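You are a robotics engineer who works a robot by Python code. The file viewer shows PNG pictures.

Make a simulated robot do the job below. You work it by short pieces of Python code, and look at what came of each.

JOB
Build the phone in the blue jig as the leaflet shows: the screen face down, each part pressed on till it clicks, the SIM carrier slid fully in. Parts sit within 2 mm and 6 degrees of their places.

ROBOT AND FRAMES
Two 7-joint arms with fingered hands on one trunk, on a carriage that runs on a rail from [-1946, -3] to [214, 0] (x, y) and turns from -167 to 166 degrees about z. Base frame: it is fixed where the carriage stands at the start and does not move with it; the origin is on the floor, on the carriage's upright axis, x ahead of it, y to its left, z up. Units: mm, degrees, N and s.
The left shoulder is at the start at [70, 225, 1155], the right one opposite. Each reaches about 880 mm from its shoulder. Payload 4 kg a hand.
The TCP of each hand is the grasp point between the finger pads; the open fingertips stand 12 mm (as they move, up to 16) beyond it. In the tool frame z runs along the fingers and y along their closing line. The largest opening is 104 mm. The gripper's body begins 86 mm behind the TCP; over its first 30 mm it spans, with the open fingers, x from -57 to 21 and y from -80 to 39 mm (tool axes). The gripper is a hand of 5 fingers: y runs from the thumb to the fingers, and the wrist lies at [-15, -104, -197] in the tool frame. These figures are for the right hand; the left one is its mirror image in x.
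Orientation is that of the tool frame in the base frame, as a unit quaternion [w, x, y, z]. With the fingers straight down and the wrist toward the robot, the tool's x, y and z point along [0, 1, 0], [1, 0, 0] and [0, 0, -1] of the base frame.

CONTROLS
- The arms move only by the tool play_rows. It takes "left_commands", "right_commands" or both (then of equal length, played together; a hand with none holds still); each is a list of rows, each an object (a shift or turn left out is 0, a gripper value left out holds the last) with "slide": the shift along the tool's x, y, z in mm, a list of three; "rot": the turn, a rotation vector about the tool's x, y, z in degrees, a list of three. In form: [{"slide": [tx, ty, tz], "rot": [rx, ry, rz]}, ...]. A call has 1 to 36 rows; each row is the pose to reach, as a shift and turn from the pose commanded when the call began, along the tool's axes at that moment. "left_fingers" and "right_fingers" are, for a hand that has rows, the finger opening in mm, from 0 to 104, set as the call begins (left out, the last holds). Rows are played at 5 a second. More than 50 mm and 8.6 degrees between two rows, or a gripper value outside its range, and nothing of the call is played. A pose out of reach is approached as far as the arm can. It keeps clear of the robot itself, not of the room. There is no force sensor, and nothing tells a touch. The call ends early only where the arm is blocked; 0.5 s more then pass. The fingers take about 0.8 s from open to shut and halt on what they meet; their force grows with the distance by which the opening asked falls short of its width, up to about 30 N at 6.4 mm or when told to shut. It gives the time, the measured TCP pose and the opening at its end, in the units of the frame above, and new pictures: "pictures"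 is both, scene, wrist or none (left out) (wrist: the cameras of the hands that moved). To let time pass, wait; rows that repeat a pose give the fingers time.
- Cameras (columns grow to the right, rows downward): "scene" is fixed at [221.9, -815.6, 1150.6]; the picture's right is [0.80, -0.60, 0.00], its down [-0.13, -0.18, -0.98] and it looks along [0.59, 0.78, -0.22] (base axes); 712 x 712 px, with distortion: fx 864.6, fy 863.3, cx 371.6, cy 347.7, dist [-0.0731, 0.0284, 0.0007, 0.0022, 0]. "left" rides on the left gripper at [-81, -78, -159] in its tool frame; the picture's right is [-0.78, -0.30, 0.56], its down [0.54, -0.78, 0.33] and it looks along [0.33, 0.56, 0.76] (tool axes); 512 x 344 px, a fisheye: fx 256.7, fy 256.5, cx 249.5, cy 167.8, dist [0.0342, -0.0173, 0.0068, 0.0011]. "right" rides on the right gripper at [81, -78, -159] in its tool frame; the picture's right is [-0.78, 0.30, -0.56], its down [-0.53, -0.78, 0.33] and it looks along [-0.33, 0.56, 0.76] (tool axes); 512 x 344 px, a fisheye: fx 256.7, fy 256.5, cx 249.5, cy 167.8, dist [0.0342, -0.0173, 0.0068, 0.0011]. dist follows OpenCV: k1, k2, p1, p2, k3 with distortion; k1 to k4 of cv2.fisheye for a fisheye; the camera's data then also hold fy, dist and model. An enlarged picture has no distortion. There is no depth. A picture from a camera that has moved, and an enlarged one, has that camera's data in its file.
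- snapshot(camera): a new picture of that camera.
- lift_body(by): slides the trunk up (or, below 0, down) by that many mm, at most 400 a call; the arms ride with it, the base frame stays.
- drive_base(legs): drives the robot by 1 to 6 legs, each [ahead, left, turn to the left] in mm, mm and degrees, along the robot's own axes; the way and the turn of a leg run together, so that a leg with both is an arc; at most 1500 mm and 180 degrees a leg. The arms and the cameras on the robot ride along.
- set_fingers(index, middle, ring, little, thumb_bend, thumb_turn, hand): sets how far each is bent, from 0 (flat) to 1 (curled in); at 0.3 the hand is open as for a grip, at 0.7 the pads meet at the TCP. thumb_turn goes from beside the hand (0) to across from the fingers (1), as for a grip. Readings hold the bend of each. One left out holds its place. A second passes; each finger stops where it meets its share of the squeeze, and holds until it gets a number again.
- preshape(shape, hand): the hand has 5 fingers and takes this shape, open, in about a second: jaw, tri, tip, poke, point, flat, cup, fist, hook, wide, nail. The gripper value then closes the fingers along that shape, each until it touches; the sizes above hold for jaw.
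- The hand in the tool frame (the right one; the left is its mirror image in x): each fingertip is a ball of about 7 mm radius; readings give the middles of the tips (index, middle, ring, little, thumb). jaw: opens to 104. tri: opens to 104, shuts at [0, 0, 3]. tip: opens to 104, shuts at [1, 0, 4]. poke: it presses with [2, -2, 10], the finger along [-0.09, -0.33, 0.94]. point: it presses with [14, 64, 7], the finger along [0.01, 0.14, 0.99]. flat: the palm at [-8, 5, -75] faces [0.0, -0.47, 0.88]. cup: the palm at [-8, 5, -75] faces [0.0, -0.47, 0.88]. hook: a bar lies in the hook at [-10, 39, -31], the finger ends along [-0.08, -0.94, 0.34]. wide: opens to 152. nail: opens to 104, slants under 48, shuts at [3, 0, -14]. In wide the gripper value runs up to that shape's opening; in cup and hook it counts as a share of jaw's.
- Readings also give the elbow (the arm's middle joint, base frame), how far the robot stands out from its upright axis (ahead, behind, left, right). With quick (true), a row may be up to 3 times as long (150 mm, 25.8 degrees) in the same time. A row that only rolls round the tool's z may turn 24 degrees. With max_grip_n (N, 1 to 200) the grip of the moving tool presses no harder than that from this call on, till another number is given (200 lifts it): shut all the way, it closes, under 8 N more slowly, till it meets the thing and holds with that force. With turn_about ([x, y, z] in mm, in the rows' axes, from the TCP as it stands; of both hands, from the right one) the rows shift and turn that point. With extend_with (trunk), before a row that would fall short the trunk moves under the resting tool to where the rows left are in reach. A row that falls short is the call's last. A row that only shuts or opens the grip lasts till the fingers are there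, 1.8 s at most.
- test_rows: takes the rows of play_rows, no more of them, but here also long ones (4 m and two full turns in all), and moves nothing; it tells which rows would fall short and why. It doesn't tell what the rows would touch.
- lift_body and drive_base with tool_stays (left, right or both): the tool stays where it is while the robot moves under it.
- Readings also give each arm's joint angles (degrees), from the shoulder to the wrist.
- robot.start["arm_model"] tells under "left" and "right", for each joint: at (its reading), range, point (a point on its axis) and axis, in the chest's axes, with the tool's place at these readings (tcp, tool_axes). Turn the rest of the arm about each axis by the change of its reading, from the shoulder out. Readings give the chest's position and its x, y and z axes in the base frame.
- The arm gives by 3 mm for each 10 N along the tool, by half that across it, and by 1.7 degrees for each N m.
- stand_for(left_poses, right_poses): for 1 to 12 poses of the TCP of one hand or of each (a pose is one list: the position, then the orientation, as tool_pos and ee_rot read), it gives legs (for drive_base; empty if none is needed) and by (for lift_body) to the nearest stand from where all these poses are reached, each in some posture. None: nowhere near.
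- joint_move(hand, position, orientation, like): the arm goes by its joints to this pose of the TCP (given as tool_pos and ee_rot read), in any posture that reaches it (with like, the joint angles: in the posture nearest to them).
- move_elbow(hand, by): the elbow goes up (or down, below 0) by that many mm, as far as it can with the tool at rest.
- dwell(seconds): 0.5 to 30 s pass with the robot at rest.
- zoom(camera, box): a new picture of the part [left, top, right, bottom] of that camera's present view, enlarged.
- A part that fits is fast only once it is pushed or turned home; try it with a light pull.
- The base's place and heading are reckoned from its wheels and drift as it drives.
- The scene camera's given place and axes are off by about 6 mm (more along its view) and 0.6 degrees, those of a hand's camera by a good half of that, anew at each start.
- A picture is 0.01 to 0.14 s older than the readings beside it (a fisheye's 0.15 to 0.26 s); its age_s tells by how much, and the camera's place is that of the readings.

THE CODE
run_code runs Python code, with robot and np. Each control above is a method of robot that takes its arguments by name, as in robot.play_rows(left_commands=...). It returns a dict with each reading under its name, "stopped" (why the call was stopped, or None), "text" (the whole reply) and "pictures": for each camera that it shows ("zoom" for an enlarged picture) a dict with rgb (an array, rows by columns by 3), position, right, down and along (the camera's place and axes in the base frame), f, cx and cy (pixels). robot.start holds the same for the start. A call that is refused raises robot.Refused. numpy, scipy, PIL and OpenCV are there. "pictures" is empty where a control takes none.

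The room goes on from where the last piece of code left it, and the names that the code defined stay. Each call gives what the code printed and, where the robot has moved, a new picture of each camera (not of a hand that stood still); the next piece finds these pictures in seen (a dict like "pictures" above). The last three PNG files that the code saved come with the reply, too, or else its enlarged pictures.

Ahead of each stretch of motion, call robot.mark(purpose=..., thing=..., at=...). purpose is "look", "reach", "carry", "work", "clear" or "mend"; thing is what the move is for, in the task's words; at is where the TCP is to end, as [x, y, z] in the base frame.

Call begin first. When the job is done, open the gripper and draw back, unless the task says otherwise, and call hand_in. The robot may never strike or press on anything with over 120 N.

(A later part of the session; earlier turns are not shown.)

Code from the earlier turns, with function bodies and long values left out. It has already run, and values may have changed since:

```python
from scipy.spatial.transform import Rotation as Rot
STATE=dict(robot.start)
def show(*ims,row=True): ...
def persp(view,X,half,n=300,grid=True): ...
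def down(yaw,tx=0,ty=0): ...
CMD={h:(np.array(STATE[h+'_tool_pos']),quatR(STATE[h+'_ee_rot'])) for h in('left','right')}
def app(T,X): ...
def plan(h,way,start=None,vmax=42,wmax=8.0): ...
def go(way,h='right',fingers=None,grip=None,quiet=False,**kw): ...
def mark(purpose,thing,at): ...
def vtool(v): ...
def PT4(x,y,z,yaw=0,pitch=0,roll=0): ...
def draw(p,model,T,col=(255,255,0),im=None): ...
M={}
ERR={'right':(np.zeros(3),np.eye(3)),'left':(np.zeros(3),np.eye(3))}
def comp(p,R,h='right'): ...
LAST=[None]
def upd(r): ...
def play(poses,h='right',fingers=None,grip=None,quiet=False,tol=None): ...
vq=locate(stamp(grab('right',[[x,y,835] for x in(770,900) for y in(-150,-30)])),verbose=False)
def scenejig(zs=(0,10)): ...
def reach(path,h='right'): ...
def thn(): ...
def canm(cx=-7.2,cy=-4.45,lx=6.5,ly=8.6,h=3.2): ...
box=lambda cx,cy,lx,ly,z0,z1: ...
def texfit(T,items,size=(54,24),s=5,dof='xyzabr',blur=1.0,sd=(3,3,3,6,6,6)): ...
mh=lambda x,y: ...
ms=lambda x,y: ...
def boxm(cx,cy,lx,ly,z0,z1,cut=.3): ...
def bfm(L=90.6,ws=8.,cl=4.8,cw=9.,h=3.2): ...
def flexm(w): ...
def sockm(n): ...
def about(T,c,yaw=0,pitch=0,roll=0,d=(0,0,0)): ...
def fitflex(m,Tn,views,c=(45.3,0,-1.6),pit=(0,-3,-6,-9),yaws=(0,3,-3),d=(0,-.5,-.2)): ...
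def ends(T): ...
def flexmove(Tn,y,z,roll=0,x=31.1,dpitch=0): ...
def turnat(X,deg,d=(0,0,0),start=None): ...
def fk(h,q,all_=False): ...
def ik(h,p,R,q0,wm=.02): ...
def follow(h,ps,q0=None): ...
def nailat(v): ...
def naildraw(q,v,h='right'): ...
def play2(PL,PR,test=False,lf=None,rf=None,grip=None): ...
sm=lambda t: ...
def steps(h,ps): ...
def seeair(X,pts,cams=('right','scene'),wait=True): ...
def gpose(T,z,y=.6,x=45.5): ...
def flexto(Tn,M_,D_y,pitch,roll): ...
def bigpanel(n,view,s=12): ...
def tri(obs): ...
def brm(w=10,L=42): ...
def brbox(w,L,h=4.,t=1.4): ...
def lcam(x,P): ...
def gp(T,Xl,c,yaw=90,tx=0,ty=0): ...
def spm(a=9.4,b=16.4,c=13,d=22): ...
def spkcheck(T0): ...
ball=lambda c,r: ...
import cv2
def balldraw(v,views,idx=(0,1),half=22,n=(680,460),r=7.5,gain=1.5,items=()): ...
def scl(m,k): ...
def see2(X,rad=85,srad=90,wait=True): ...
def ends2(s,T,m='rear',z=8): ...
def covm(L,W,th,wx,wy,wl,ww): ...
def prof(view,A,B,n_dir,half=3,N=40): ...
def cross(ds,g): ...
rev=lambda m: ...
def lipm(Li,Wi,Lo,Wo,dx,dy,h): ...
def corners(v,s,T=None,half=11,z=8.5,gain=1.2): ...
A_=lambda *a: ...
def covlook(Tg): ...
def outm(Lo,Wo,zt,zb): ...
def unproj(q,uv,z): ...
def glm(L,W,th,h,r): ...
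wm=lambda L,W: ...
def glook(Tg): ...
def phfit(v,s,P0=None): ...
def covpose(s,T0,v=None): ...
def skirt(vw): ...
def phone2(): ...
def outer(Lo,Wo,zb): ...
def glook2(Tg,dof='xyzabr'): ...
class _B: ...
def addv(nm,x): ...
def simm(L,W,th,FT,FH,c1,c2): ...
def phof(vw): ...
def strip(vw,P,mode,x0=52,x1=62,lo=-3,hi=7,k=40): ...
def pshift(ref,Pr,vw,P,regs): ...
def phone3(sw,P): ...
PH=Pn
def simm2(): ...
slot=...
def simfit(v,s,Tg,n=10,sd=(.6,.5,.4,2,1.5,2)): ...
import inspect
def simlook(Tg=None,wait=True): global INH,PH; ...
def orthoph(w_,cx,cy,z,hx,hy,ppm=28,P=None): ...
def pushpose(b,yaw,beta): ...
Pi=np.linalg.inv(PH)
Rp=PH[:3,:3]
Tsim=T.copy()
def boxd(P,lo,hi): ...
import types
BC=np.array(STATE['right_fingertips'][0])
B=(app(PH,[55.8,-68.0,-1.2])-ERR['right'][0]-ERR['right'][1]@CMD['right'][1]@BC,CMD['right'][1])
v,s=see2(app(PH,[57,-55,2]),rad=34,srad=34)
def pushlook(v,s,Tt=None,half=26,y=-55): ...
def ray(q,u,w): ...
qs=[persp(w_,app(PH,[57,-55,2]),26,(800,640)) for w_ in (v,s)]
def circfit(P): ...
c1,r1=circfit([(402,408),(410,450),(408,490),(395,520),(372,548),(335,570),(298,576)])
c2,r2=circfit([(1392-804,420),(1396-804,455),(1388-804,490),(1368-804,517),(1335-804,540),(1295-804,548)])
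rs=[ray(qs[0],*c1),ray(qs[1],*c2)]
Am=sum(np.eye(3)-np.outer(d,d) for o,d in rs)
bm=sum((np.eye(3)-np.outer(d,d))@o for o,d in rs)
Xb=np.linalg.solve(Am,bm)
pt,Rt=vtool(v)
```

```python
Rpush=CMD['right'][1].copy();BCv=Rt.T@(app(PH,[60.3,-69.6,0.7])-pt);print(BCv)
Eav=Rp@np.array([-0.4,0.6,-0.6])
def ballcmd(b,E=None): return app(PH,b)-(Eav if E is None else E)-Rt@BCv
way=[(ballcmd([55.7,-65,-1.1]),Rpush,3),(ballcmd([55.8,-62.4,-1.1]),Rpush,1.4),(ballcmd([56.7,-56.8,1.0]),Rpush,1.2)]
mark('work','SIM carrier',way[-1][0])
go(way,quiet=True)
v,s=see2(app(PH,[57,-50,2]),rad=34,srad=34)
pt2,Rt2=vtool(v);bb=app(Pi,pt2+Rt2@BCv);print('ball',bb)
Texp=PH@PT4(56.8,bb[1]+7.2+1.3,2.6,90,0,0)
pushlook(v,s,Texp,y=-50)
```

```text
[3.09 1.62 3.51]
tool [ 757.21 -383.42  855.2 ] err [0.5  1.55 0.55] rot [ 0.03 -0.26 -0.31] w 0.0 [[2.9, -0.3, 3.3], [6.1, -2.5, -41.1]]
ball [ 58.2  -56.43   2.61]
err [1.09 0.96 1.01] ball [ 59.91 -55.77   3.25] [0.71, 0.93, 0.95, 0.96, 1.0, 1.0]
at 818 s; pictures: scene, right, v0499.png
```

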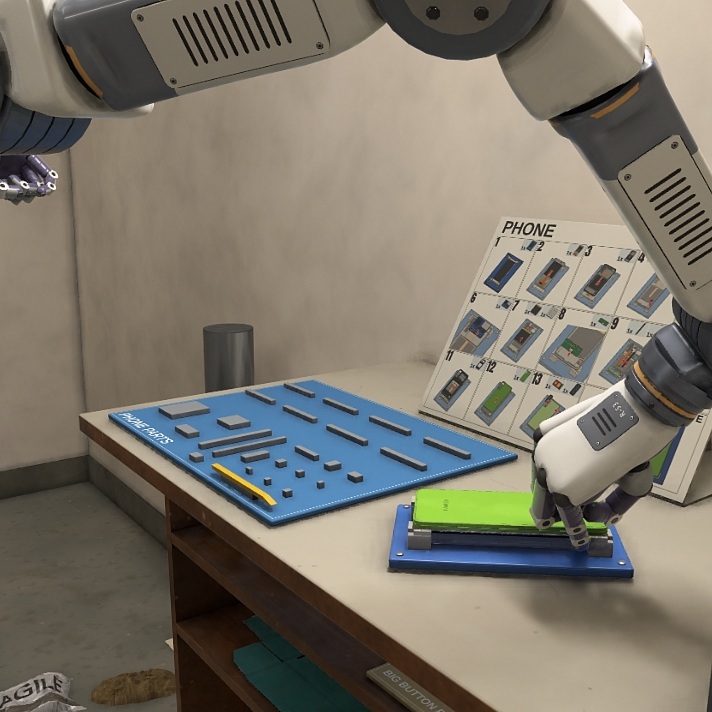

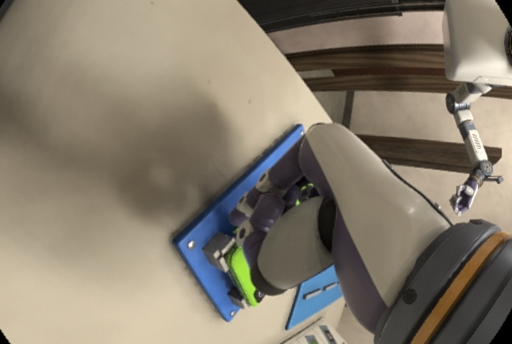

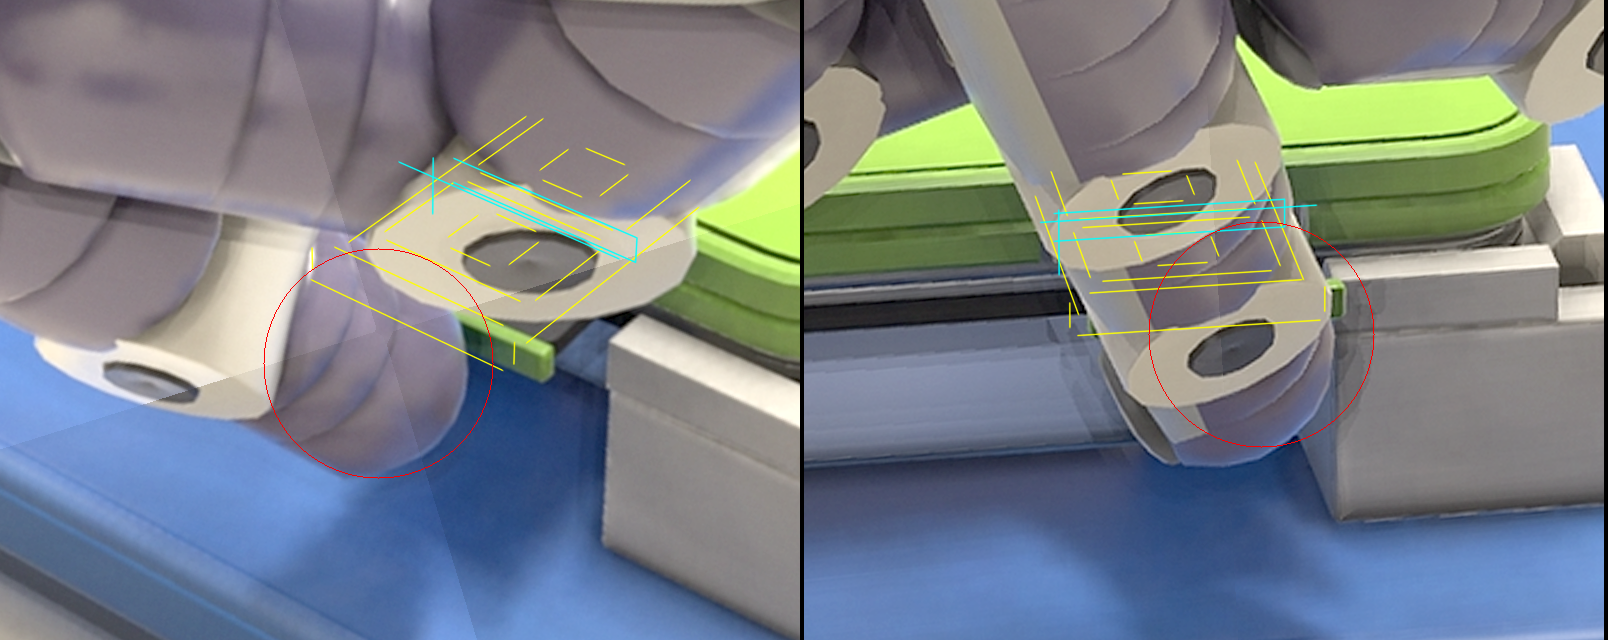

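```python
def tri2(qs,a,b):
    rs=[ray(qs[0],*a),ray(qs[1],*b)]
    Am=sum(np.eye(3)-np.outer(d,d) for o,d in rs);bm=sum((np.eye(3)-np.outer(d,d))@o for o,d in rs);X=np.linalg.solve(Am,bm)
    return app(np.linalg.inv(PH),X).round(2),round(float(np.linalg.norm(np.cross(X-rs[0][0],rs[0][1]))),2)
qs=[persp(w_,app(PH,[57,-50,2]),26,(800,640)) for w_ in (v,s)]
print(tri2(qs,(546,354),(538,286)),tri2(qs,(545,381),(538,316)))
sw=scenejig();PHn=phone3(sw,PH)
```

```text
(array([ 66.7 , -47.17,   2.31]), 0.19) (array([ 66.71, -47.2 ,   0.17]), 0.2)
phone residuals [-0.06  0.06  0.03 -0.03] p [-0.05 0.00 0.00] yaw 0.0 pitch 0.0 roll 0.0
at 818 s; pictures: 7267_zoom.png, 7268_zoom.png, 7269_zoom.png
```

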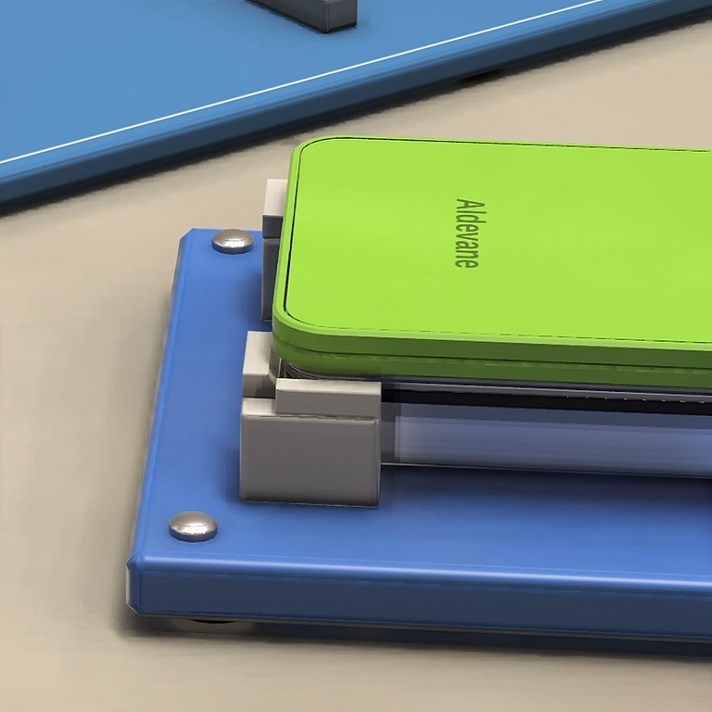

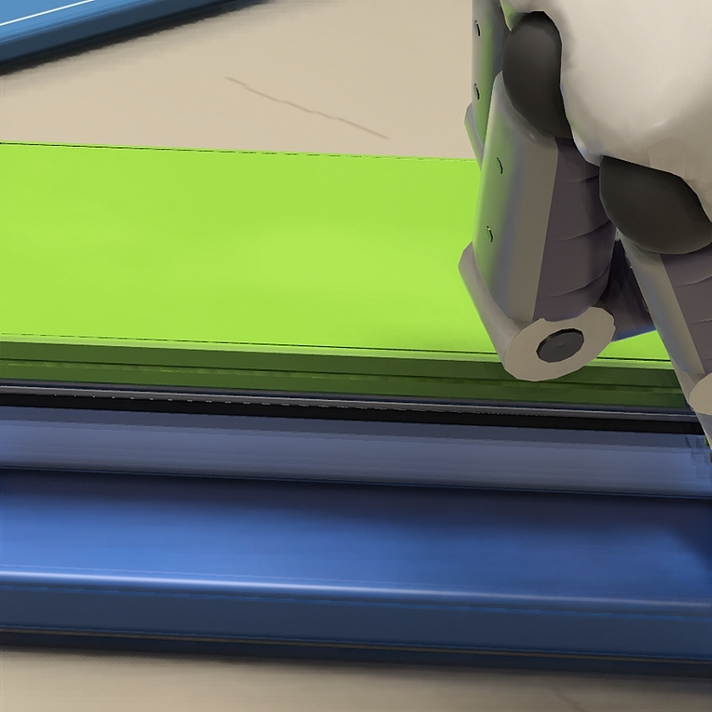

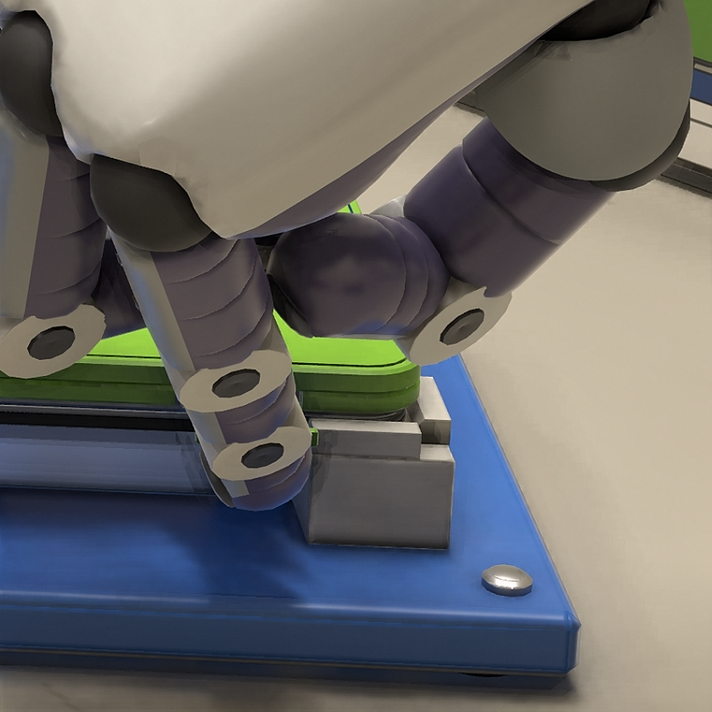

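```python
print('post',tri2(qs,(609,337),(528,264)))
p,R=CMD['right'];Rp=PH[:3,:3]
way=[(p+Rp@[-0.7,3,0.15],R,1.0),(p+Rp@[-0.8,7.3,0.15],R,1.5),(p+Rp@[-0.8,10.3,-0.4],R,1.0)]
mark('work','SIM carrier',way[-1][0])
go(way,quiet=True)
v,s=see2(app(PH,[57,-42,2]),rad=34,srad=34)
sw=scenejig();PH=phone3(sw,PH);Pi=np.linalg.inv(PH)
pt2,Rt2=vtool(v);bb=app(Pi,pt2+Rt2@BCv);print('ball',bb)
Thome=PH@PT4(57.1,-36.75,2.7,90,0,0)
pushlook(v,s,Thome,half=20,y=-40)
```

```text
post (array([ 67.28, -40.98,   0.81]), 0.58)
tool [ 763.43 -375.08  853.63] err [ 0.4   1.72 -0.62] rot [ 0.09 -0.25 -0.35] w 0.0 [[2.9, -0.3, 3.3], [6.1, -2.5, -41.1]]
phone residuals [-0.05  0.05  0.29 -1.13] p [-0.73 -0.00 0.00] yaw 0.0 pitch 0.0 roll 0.0
ball [ 57.42 -45.93   0.72]
err [ 0.4   1.16 -0.47] ball [ 59.14 -45.26   1.36] [0.71, 0.93, 0.95, 0.96, 1.0, 1.0]
at 821 s; pictures: scene, right, v0500.png
```

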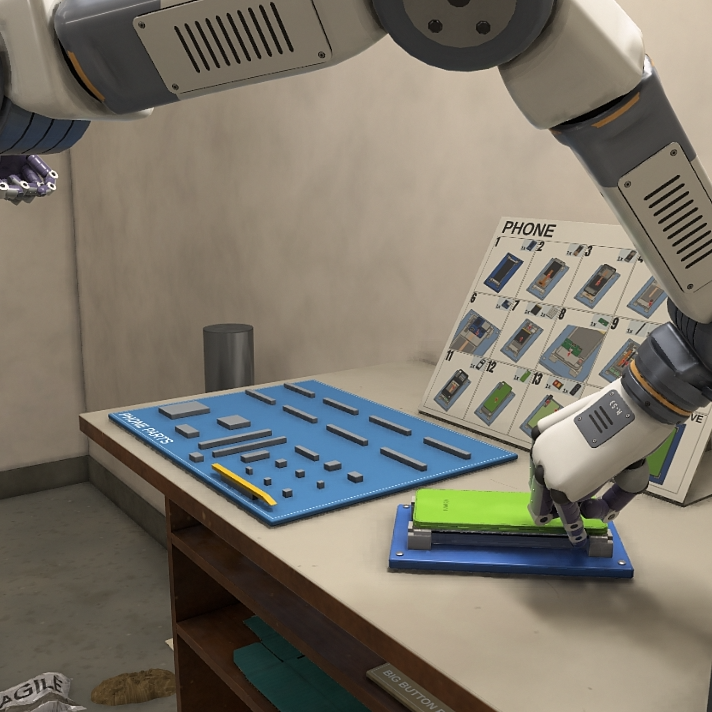

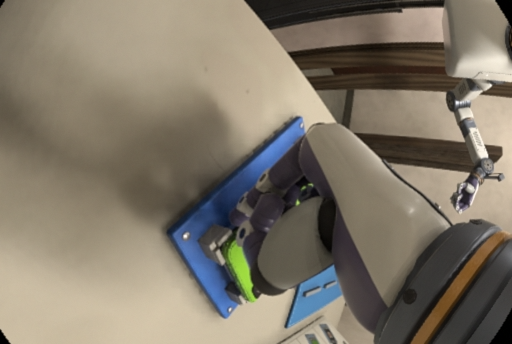

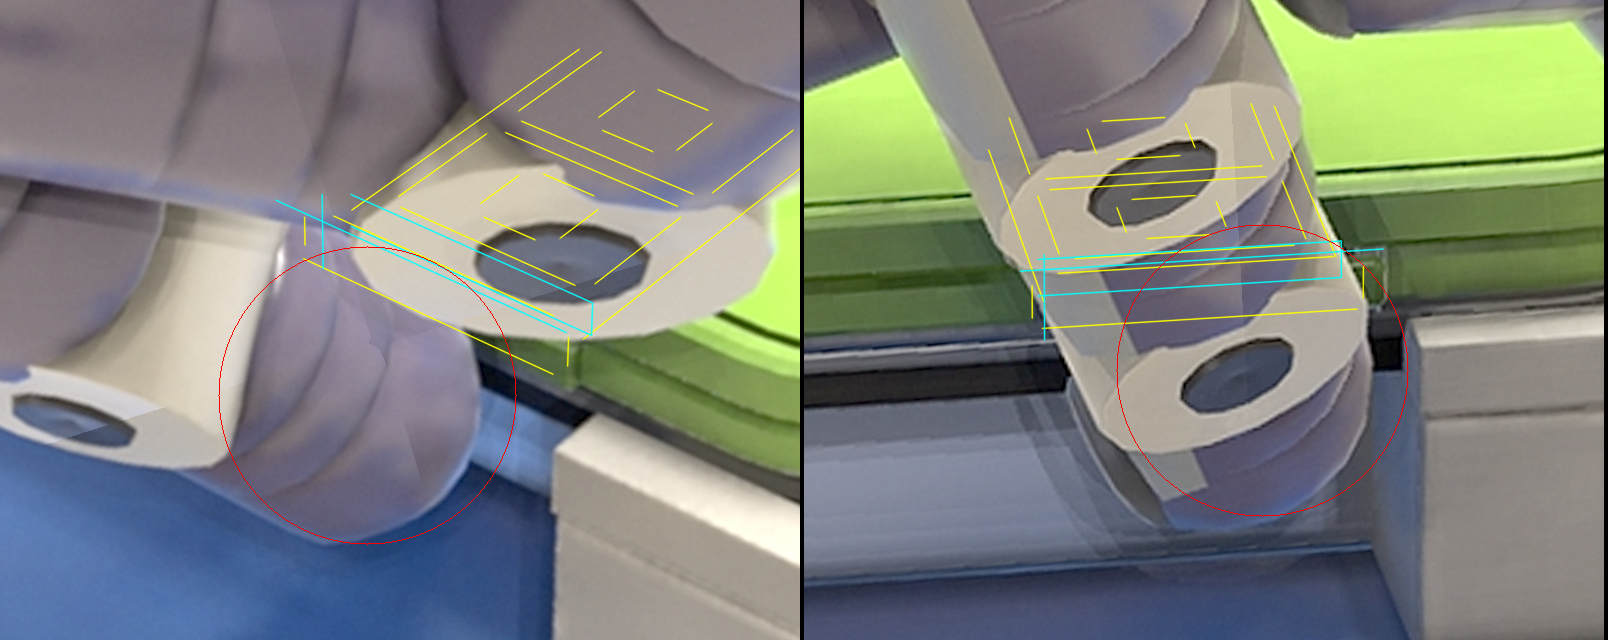

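```python
def facelook(v,s,X=(64,-38.5,2),half=8):
    ims=[]
    for w_ in (v,s):
        q=persp(w_,app(PH,X),half,(700,420));a=q['rgb'].astype(float);ims.append((255*np.clip(a/np.percentile(a,99.5),0,1)**.55).astype(np.uint8))
    return np.hstack(ims)
im0=facelook(v,s);v_pre,s_pre=v,s
p,R=CMD['right'];Rp=PH[:3,:3]
way=[(p+Rp@[0,2.5,-0.15],R,0.7)]
mark('work','SIM carrier',way[-1][0])
go(way,quiet=True)
v,s=see2(app(PH,[57,-42,2]),rad=34,srad=34)
pt2,Rt2=vtool(v);print('ball',app(Pi,pt2+Rt2@BCv),'err',Rp.T@ERR['right'][0],STATE['right_fingertips'][0])
show(np.vstack([im0,facelook(v,s)]))
```

```text
tool [ 764.46 -373.72  853.63] err [-0.24  1.22 -0.47] rot [ 0.09 -0.24 -0.36] w 0.0 [[2.5, 0.3, 2.2], [6.1, -2.5, -41.1]]
ball [ 57.1  -43.99   0.83] err [ 0.07  0.6  -0.21] [2.5, 0.3, 2.2]
at 822 s; pictures: scene, v0501.png
```

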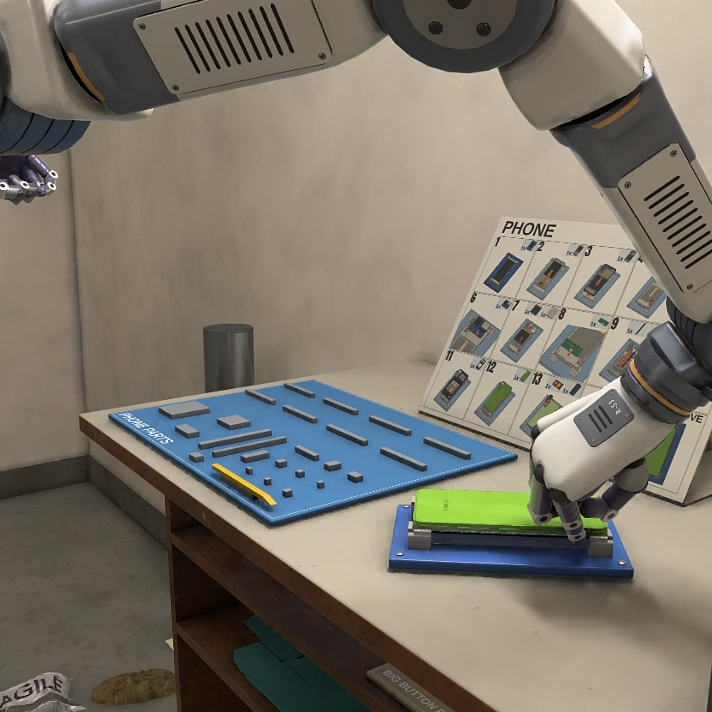

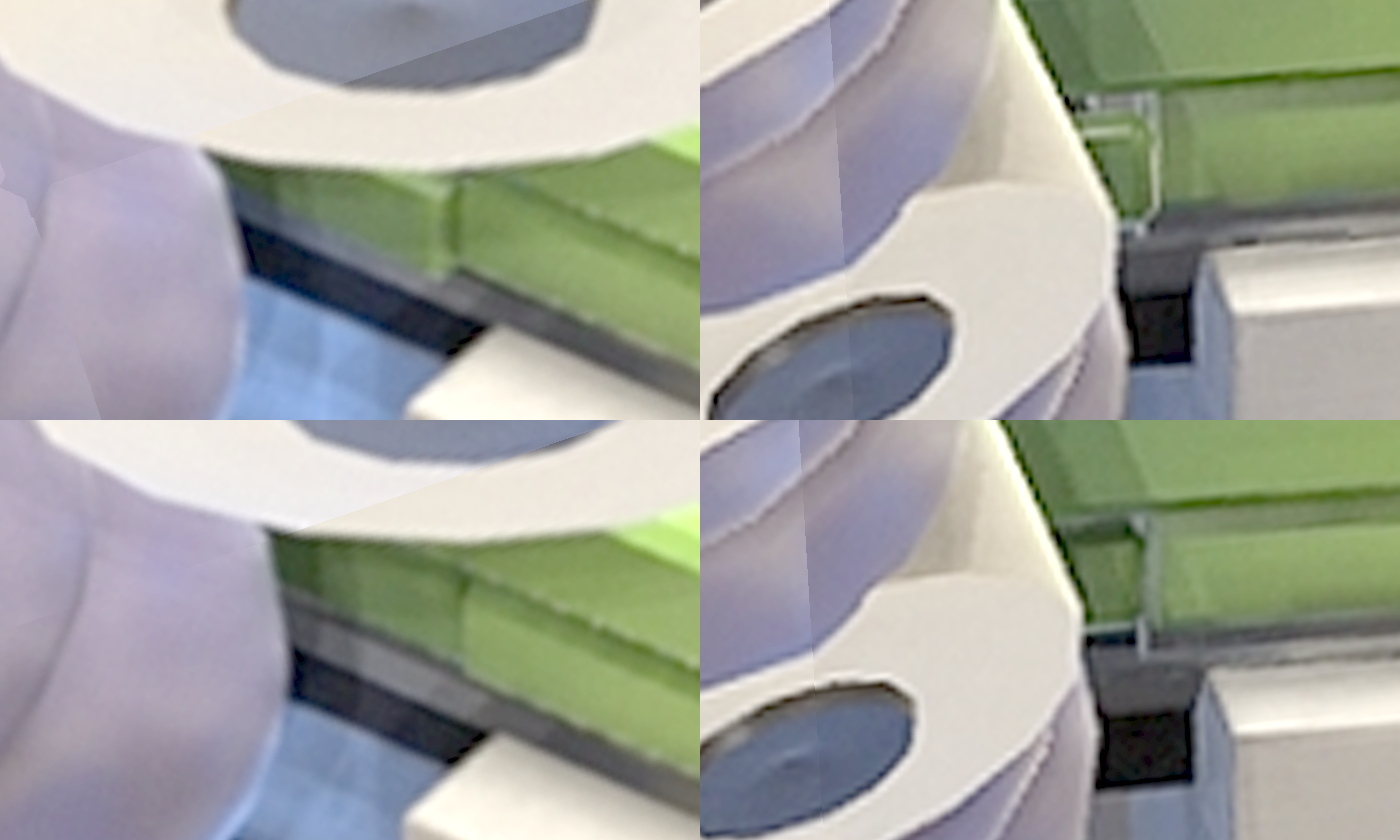

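```python
im1=facelook(v,s);v_p1,s_p1=v,s
p,R=CMD['right']
way=[(p+Rp@[0,3.0,-0.3],R,0.8)]
mark('work','SIM carrier',way[-1][0])
go(way,quiet=True)
v,s=see2(app(PH,[57,-42,2]),rad=34,srad=34)
pt2,Rt2=vtool(v);print('ball',app(Pi,pt2+Rt2@BCv),'err',Rp.T@ERR['right'][0],STATE['right_fingertips'][0])
show(np.vstack([im1,facelook(v,s)]))
```

```text
tool [ 765.26 -373.61  853.97] err [-1.46 -0.89  0.17] rot [-0.04 -0.22 -0.32] w 0.0 [[1.6, 1.4, 3.4], [6.1, -2.5, -41.1]]
ball [ 57.79 -43.48   1.15] err [ 0.75 -1.88  0.4 ] [1.6, 1.4, 3.4]
at 824 s; pictures: scene, v0502.png
```

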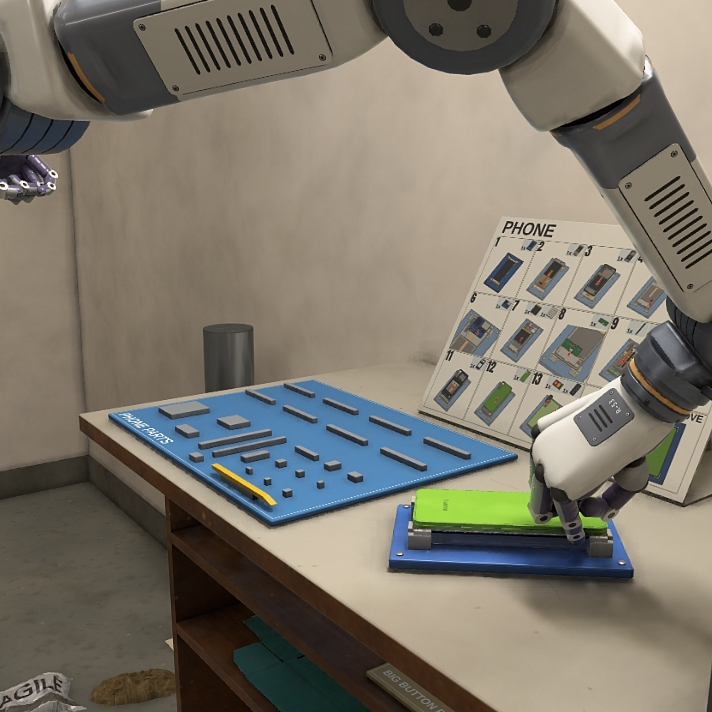

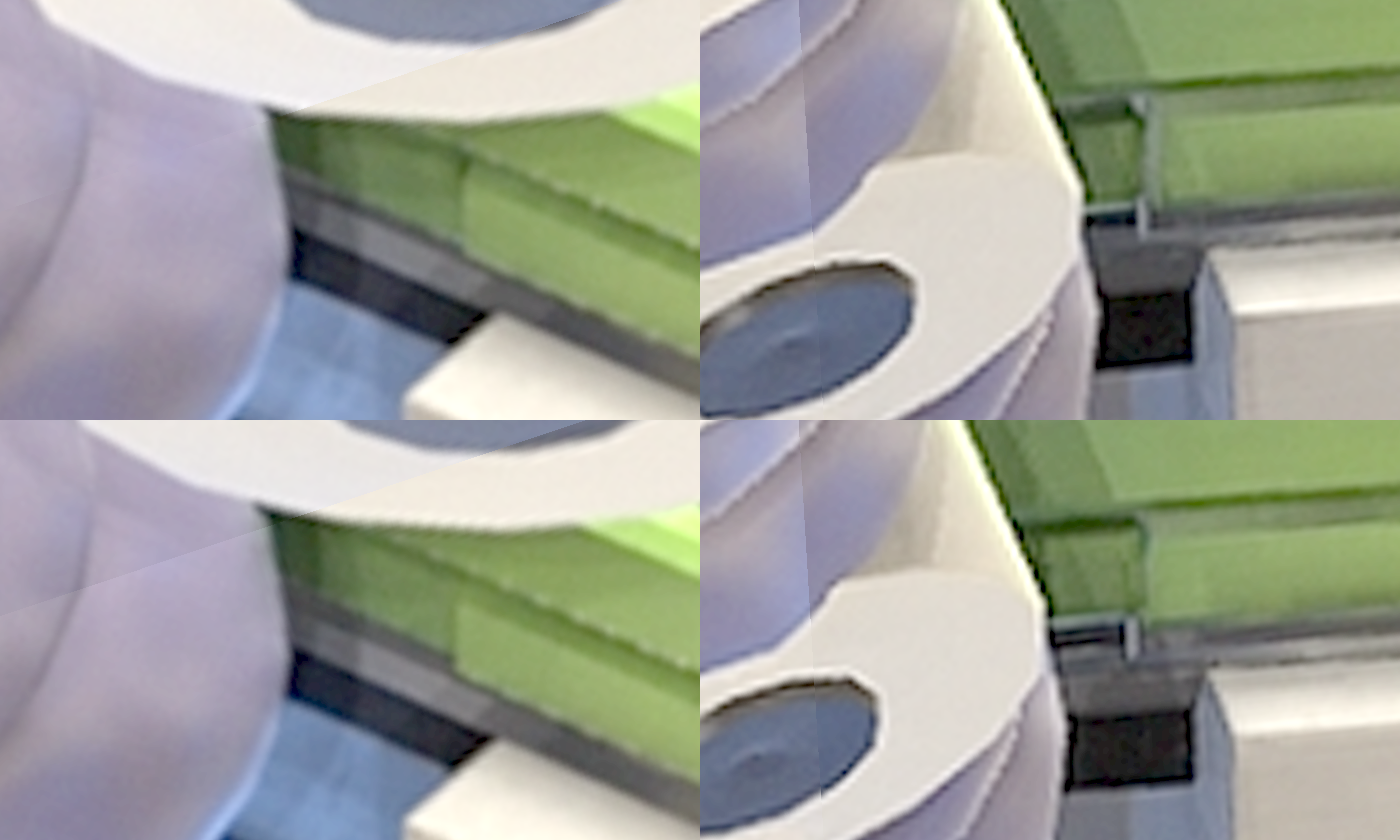

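```python
p,R=CMD['right']
way=[(p+Rp@[0,-9,0.8],R,3),(p+Rp@[-3,-20,12],R,9),(p+Rp@[-10,-32,52],R,16)]
mark('clear','SIM carrier',way[-1][0])
go(way,quiet=True)
v,s=see2(app(PH,[57,-40,2]),rad=30,srad=30)
sw=scenejig();PH=phone3(sw,PH);Pi=np.linalg.inv(PH);Rp=PH[:3,:3]
show(np.vstack([facelook(v,s,(57,-38.5,2.5),14),facelook(v,s,(57,-38.5,2.5),45)]))
```

```text
tool [ 736.45 -388.49  905.56] err [-1.38  1.26 -0.24] rot [ 0.09 -0.23 -0.29] w 0.0 [[1.6, -1.6, 2.8], [6.1, -2.5, -41.1]]
phone residuals [-0.03  0.03 -0.04 -0.  ] p [0.55 0.26 0.00] yaw 0.0 pitch 0.0 roll 0.0
at 827 s; pictures: scene, right, v0503.png
```

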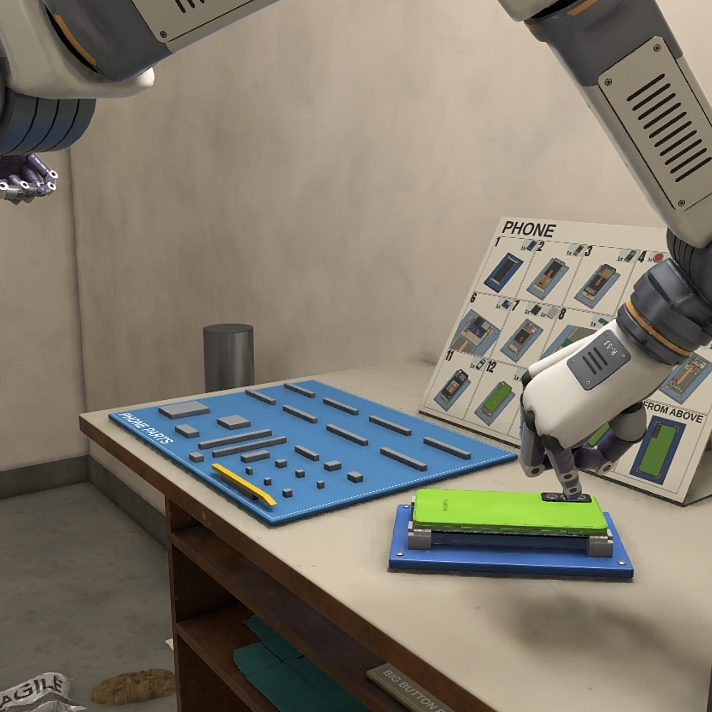

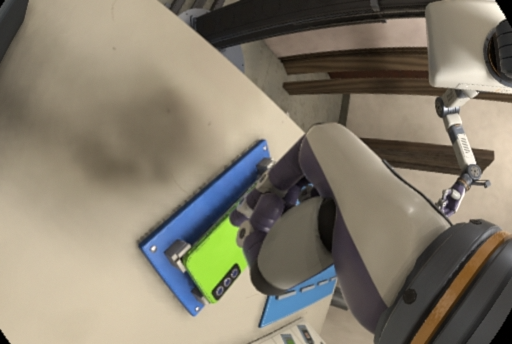

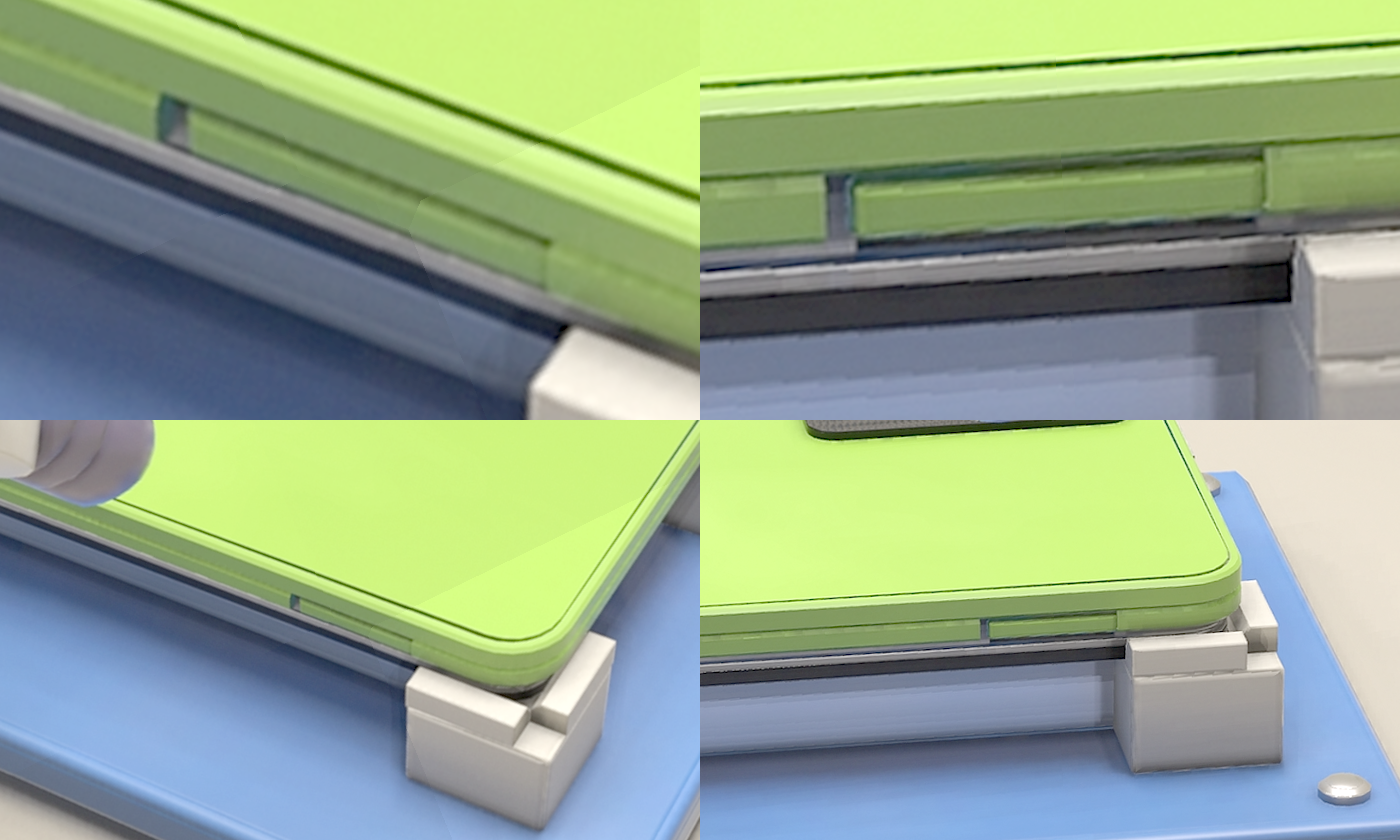

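```python
print(STATE['t'], STATE['right_shape'], CMD['right'][0])
qs=[persp(w_,app(PH,(57,-38.5,2.5)),13,(1300,620)) for w_ in (v,s)]
ims=[]
for q in qs:
    a=q['rgb'].astype(float);lo,hi=np.percentile(a,1),np.percentile(a,70)*1.25
    ims.append((255*np.clip((a-lo)/(hi-lo),0,1)**.7).astype(np.uint8))
show(np.vstack(ims))
```

```text
826.6 poke [ 737.83 -389.74  905.8 ]
at 827 s; pictures: v0504.png
```

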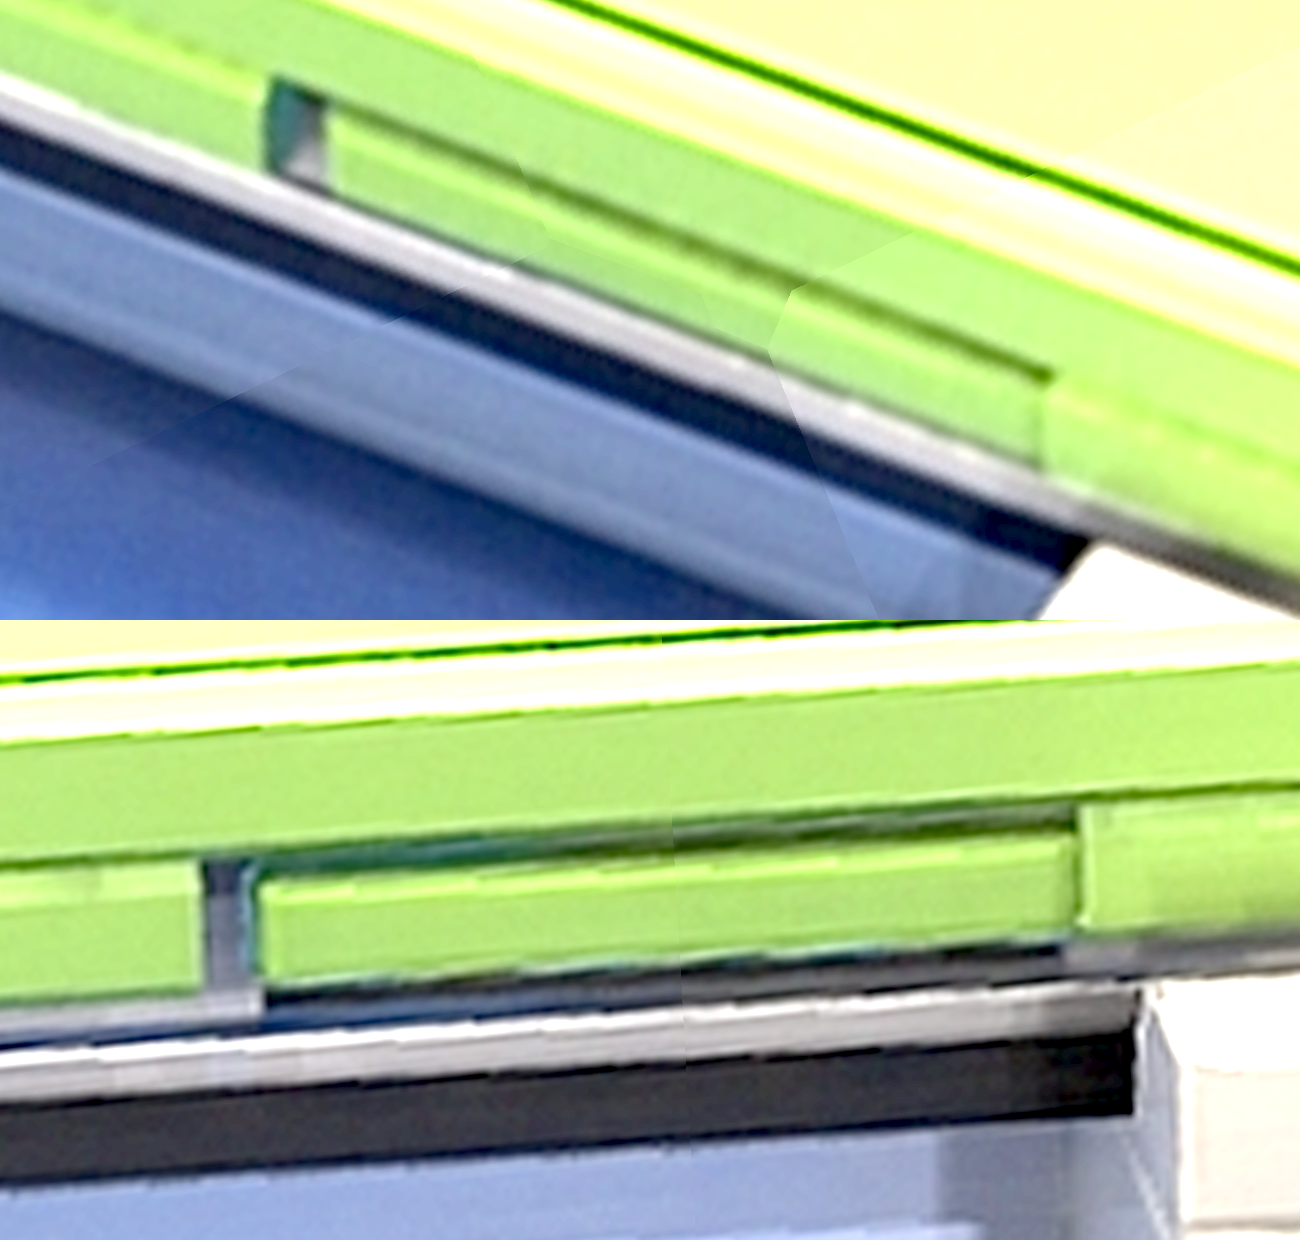

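```python
print('face left bottom ',tri2(qs,(333,187),(267,371)))
print('face left top    ',tri2(qs,(335,124),(266,275)))
print('skirt left bottom',tri2(qs,(267,168),(200,368)))
print('skirt right bot  ',tri2(qs,(1043,472),(1087,310)))
# face's lower edge: two planes' line
def plane(q,a,b):
    o,d1=ray(q,*a);_,d2=ray(q,*b);n=np.cross(d1,d2);n/=np.linalg.norm(n);return n,n@o
def yz_at(x,l0,l1):
    n0,c0=plane(qs[0],*l0);n1,c1=plane(qs[1],*l1)
    X=np.linalg.solve(np.array([n0,n1,PH[:3,0]]),[c0,c1,x+PH[:3,0]@PH[:3,3]]);return app(np.linalg.inv(PH),X).round(2)
for x in (50,65): print('face lower edge',yz_at(x,((350,193),(1020,462)),((280,371),(1055,318))),' skirt lower edge',yz_at(x,((20,75),(1080,489)),((20,381),(1100,311))))
```

```text
face left bottom  (array([ 49.26, -37.72,   1.48]), 0.17)
face left top     (array([ 49.33, -37.78,   3.48]), 0.04)
skirt left bottom (array([ 47.9 , -38.07,   1.74]), 0.12)
skirt right bot   (array([ 65.84, -38.3 ,   1.89]), 0.09)
face lower edge [ 50.   -37.16   1.07]  skirt lower edge [ 50.   -37.84   1.52]
face lower edge [ 65.   -37.79   1.46]  skirt lower edge [ 65.   -38.08   1.68]
at 827 s; pictures: none, as the robot has not moved
```

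```python
p,R=CMD['right']
pe,Re=np.array([670.,-420.,1020.]),Rot.from_rotvec(np.radians(15)*PH[:3,0]).as_matrix()@down(145)
ps=plan('right',[(pe,Re,25)],wmax=6);print(len(ps),reach(ps))
mark('clear','SIM carrier',pe)
play(ps,quiet=True)
upd(robot.preshape(shape='jaw',hand='right'))
print(STATE['right_tool_pos'],STATE['right_grip_width'],STATE['left_tool_pos'],STATE['left_grip_width'])
from PIL import Image
z1=robot.zoom(camera='scene',box=[380,400,650,670])['pictures']['zoom']['rgb']
z2=robot.zoom(camera='scene',box=[410,205,712,507])['pictures']['zoom']['rgb']
z3=robot.zoom(camera='scene',box=[90,250,530,690])['pictures']['zoom']['rgb']
show(z1,z2); show(z3,robot.start['pictures']['scene']['rgb'])
```

```text
6 ok
[669.9, -418.4, 1019.2] 96.4 [560.0, 439.7, 1109.8] 23.8
at 829 s; pictures: scene, right, v0505.png, v0506.png
```

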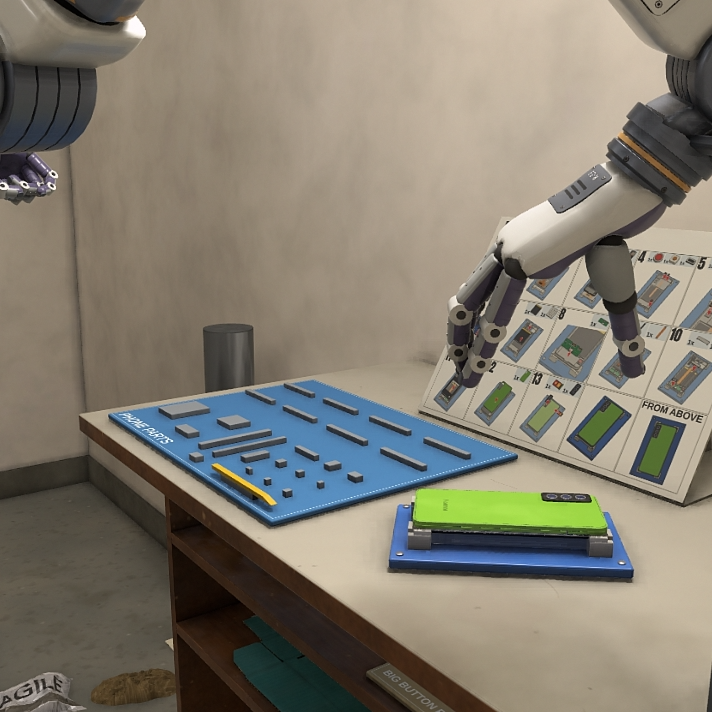

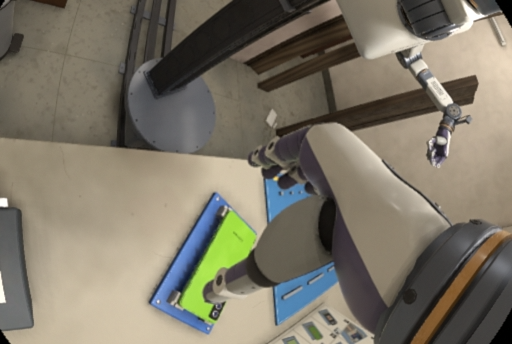

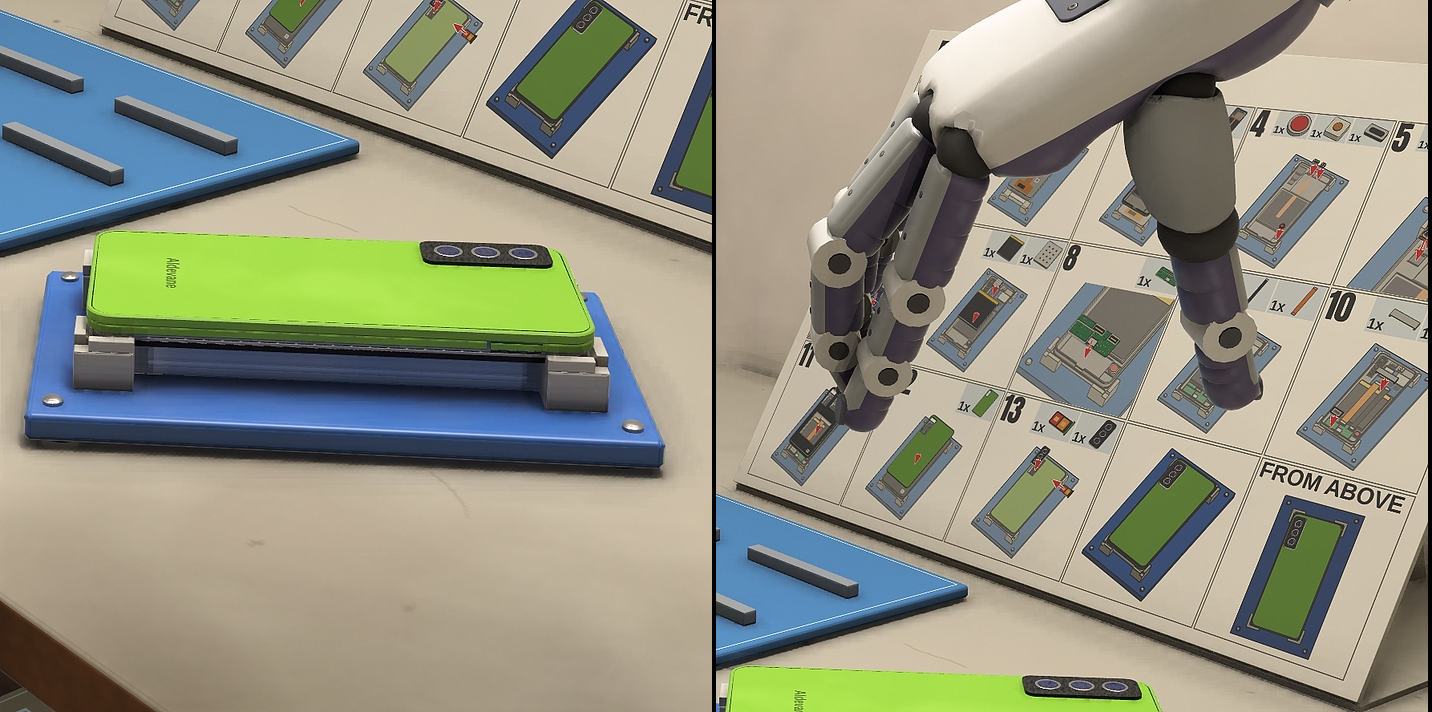

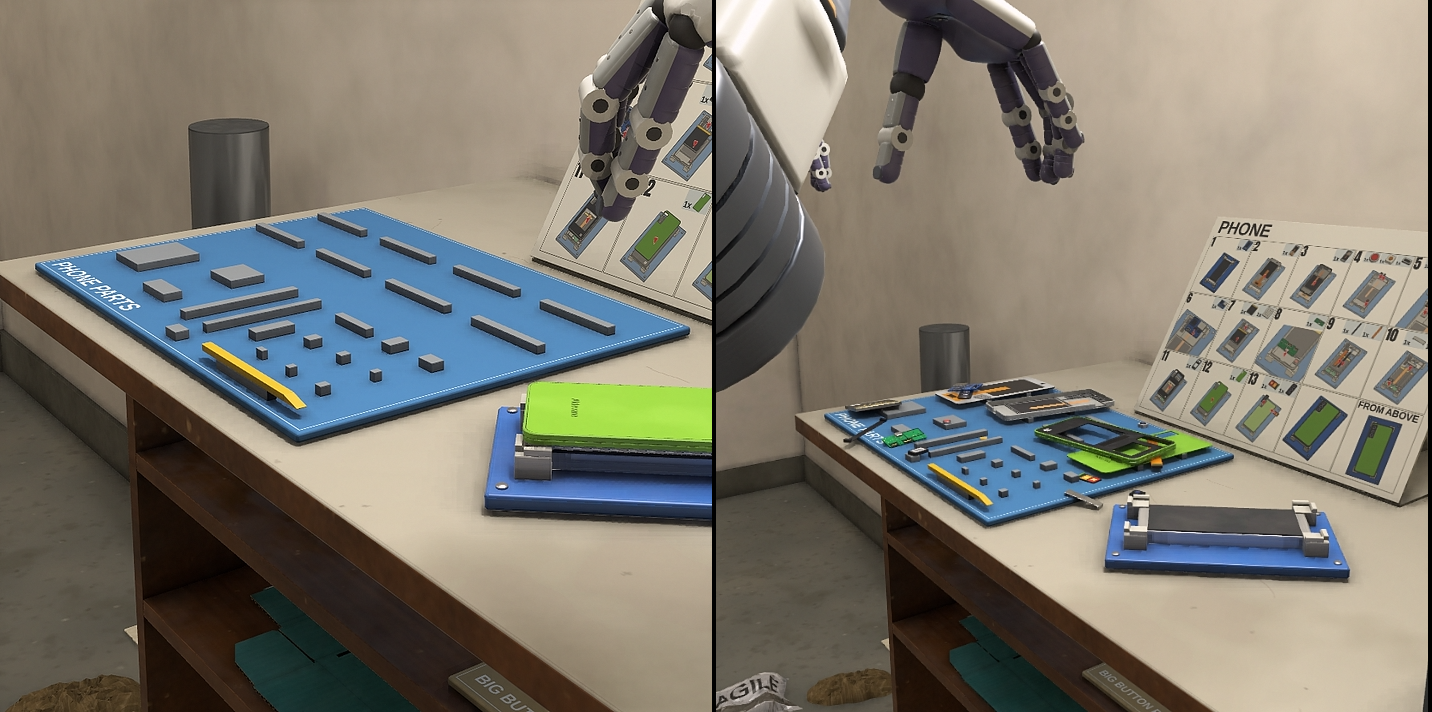

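Request:
hand_in()

```text
Handed in.
```

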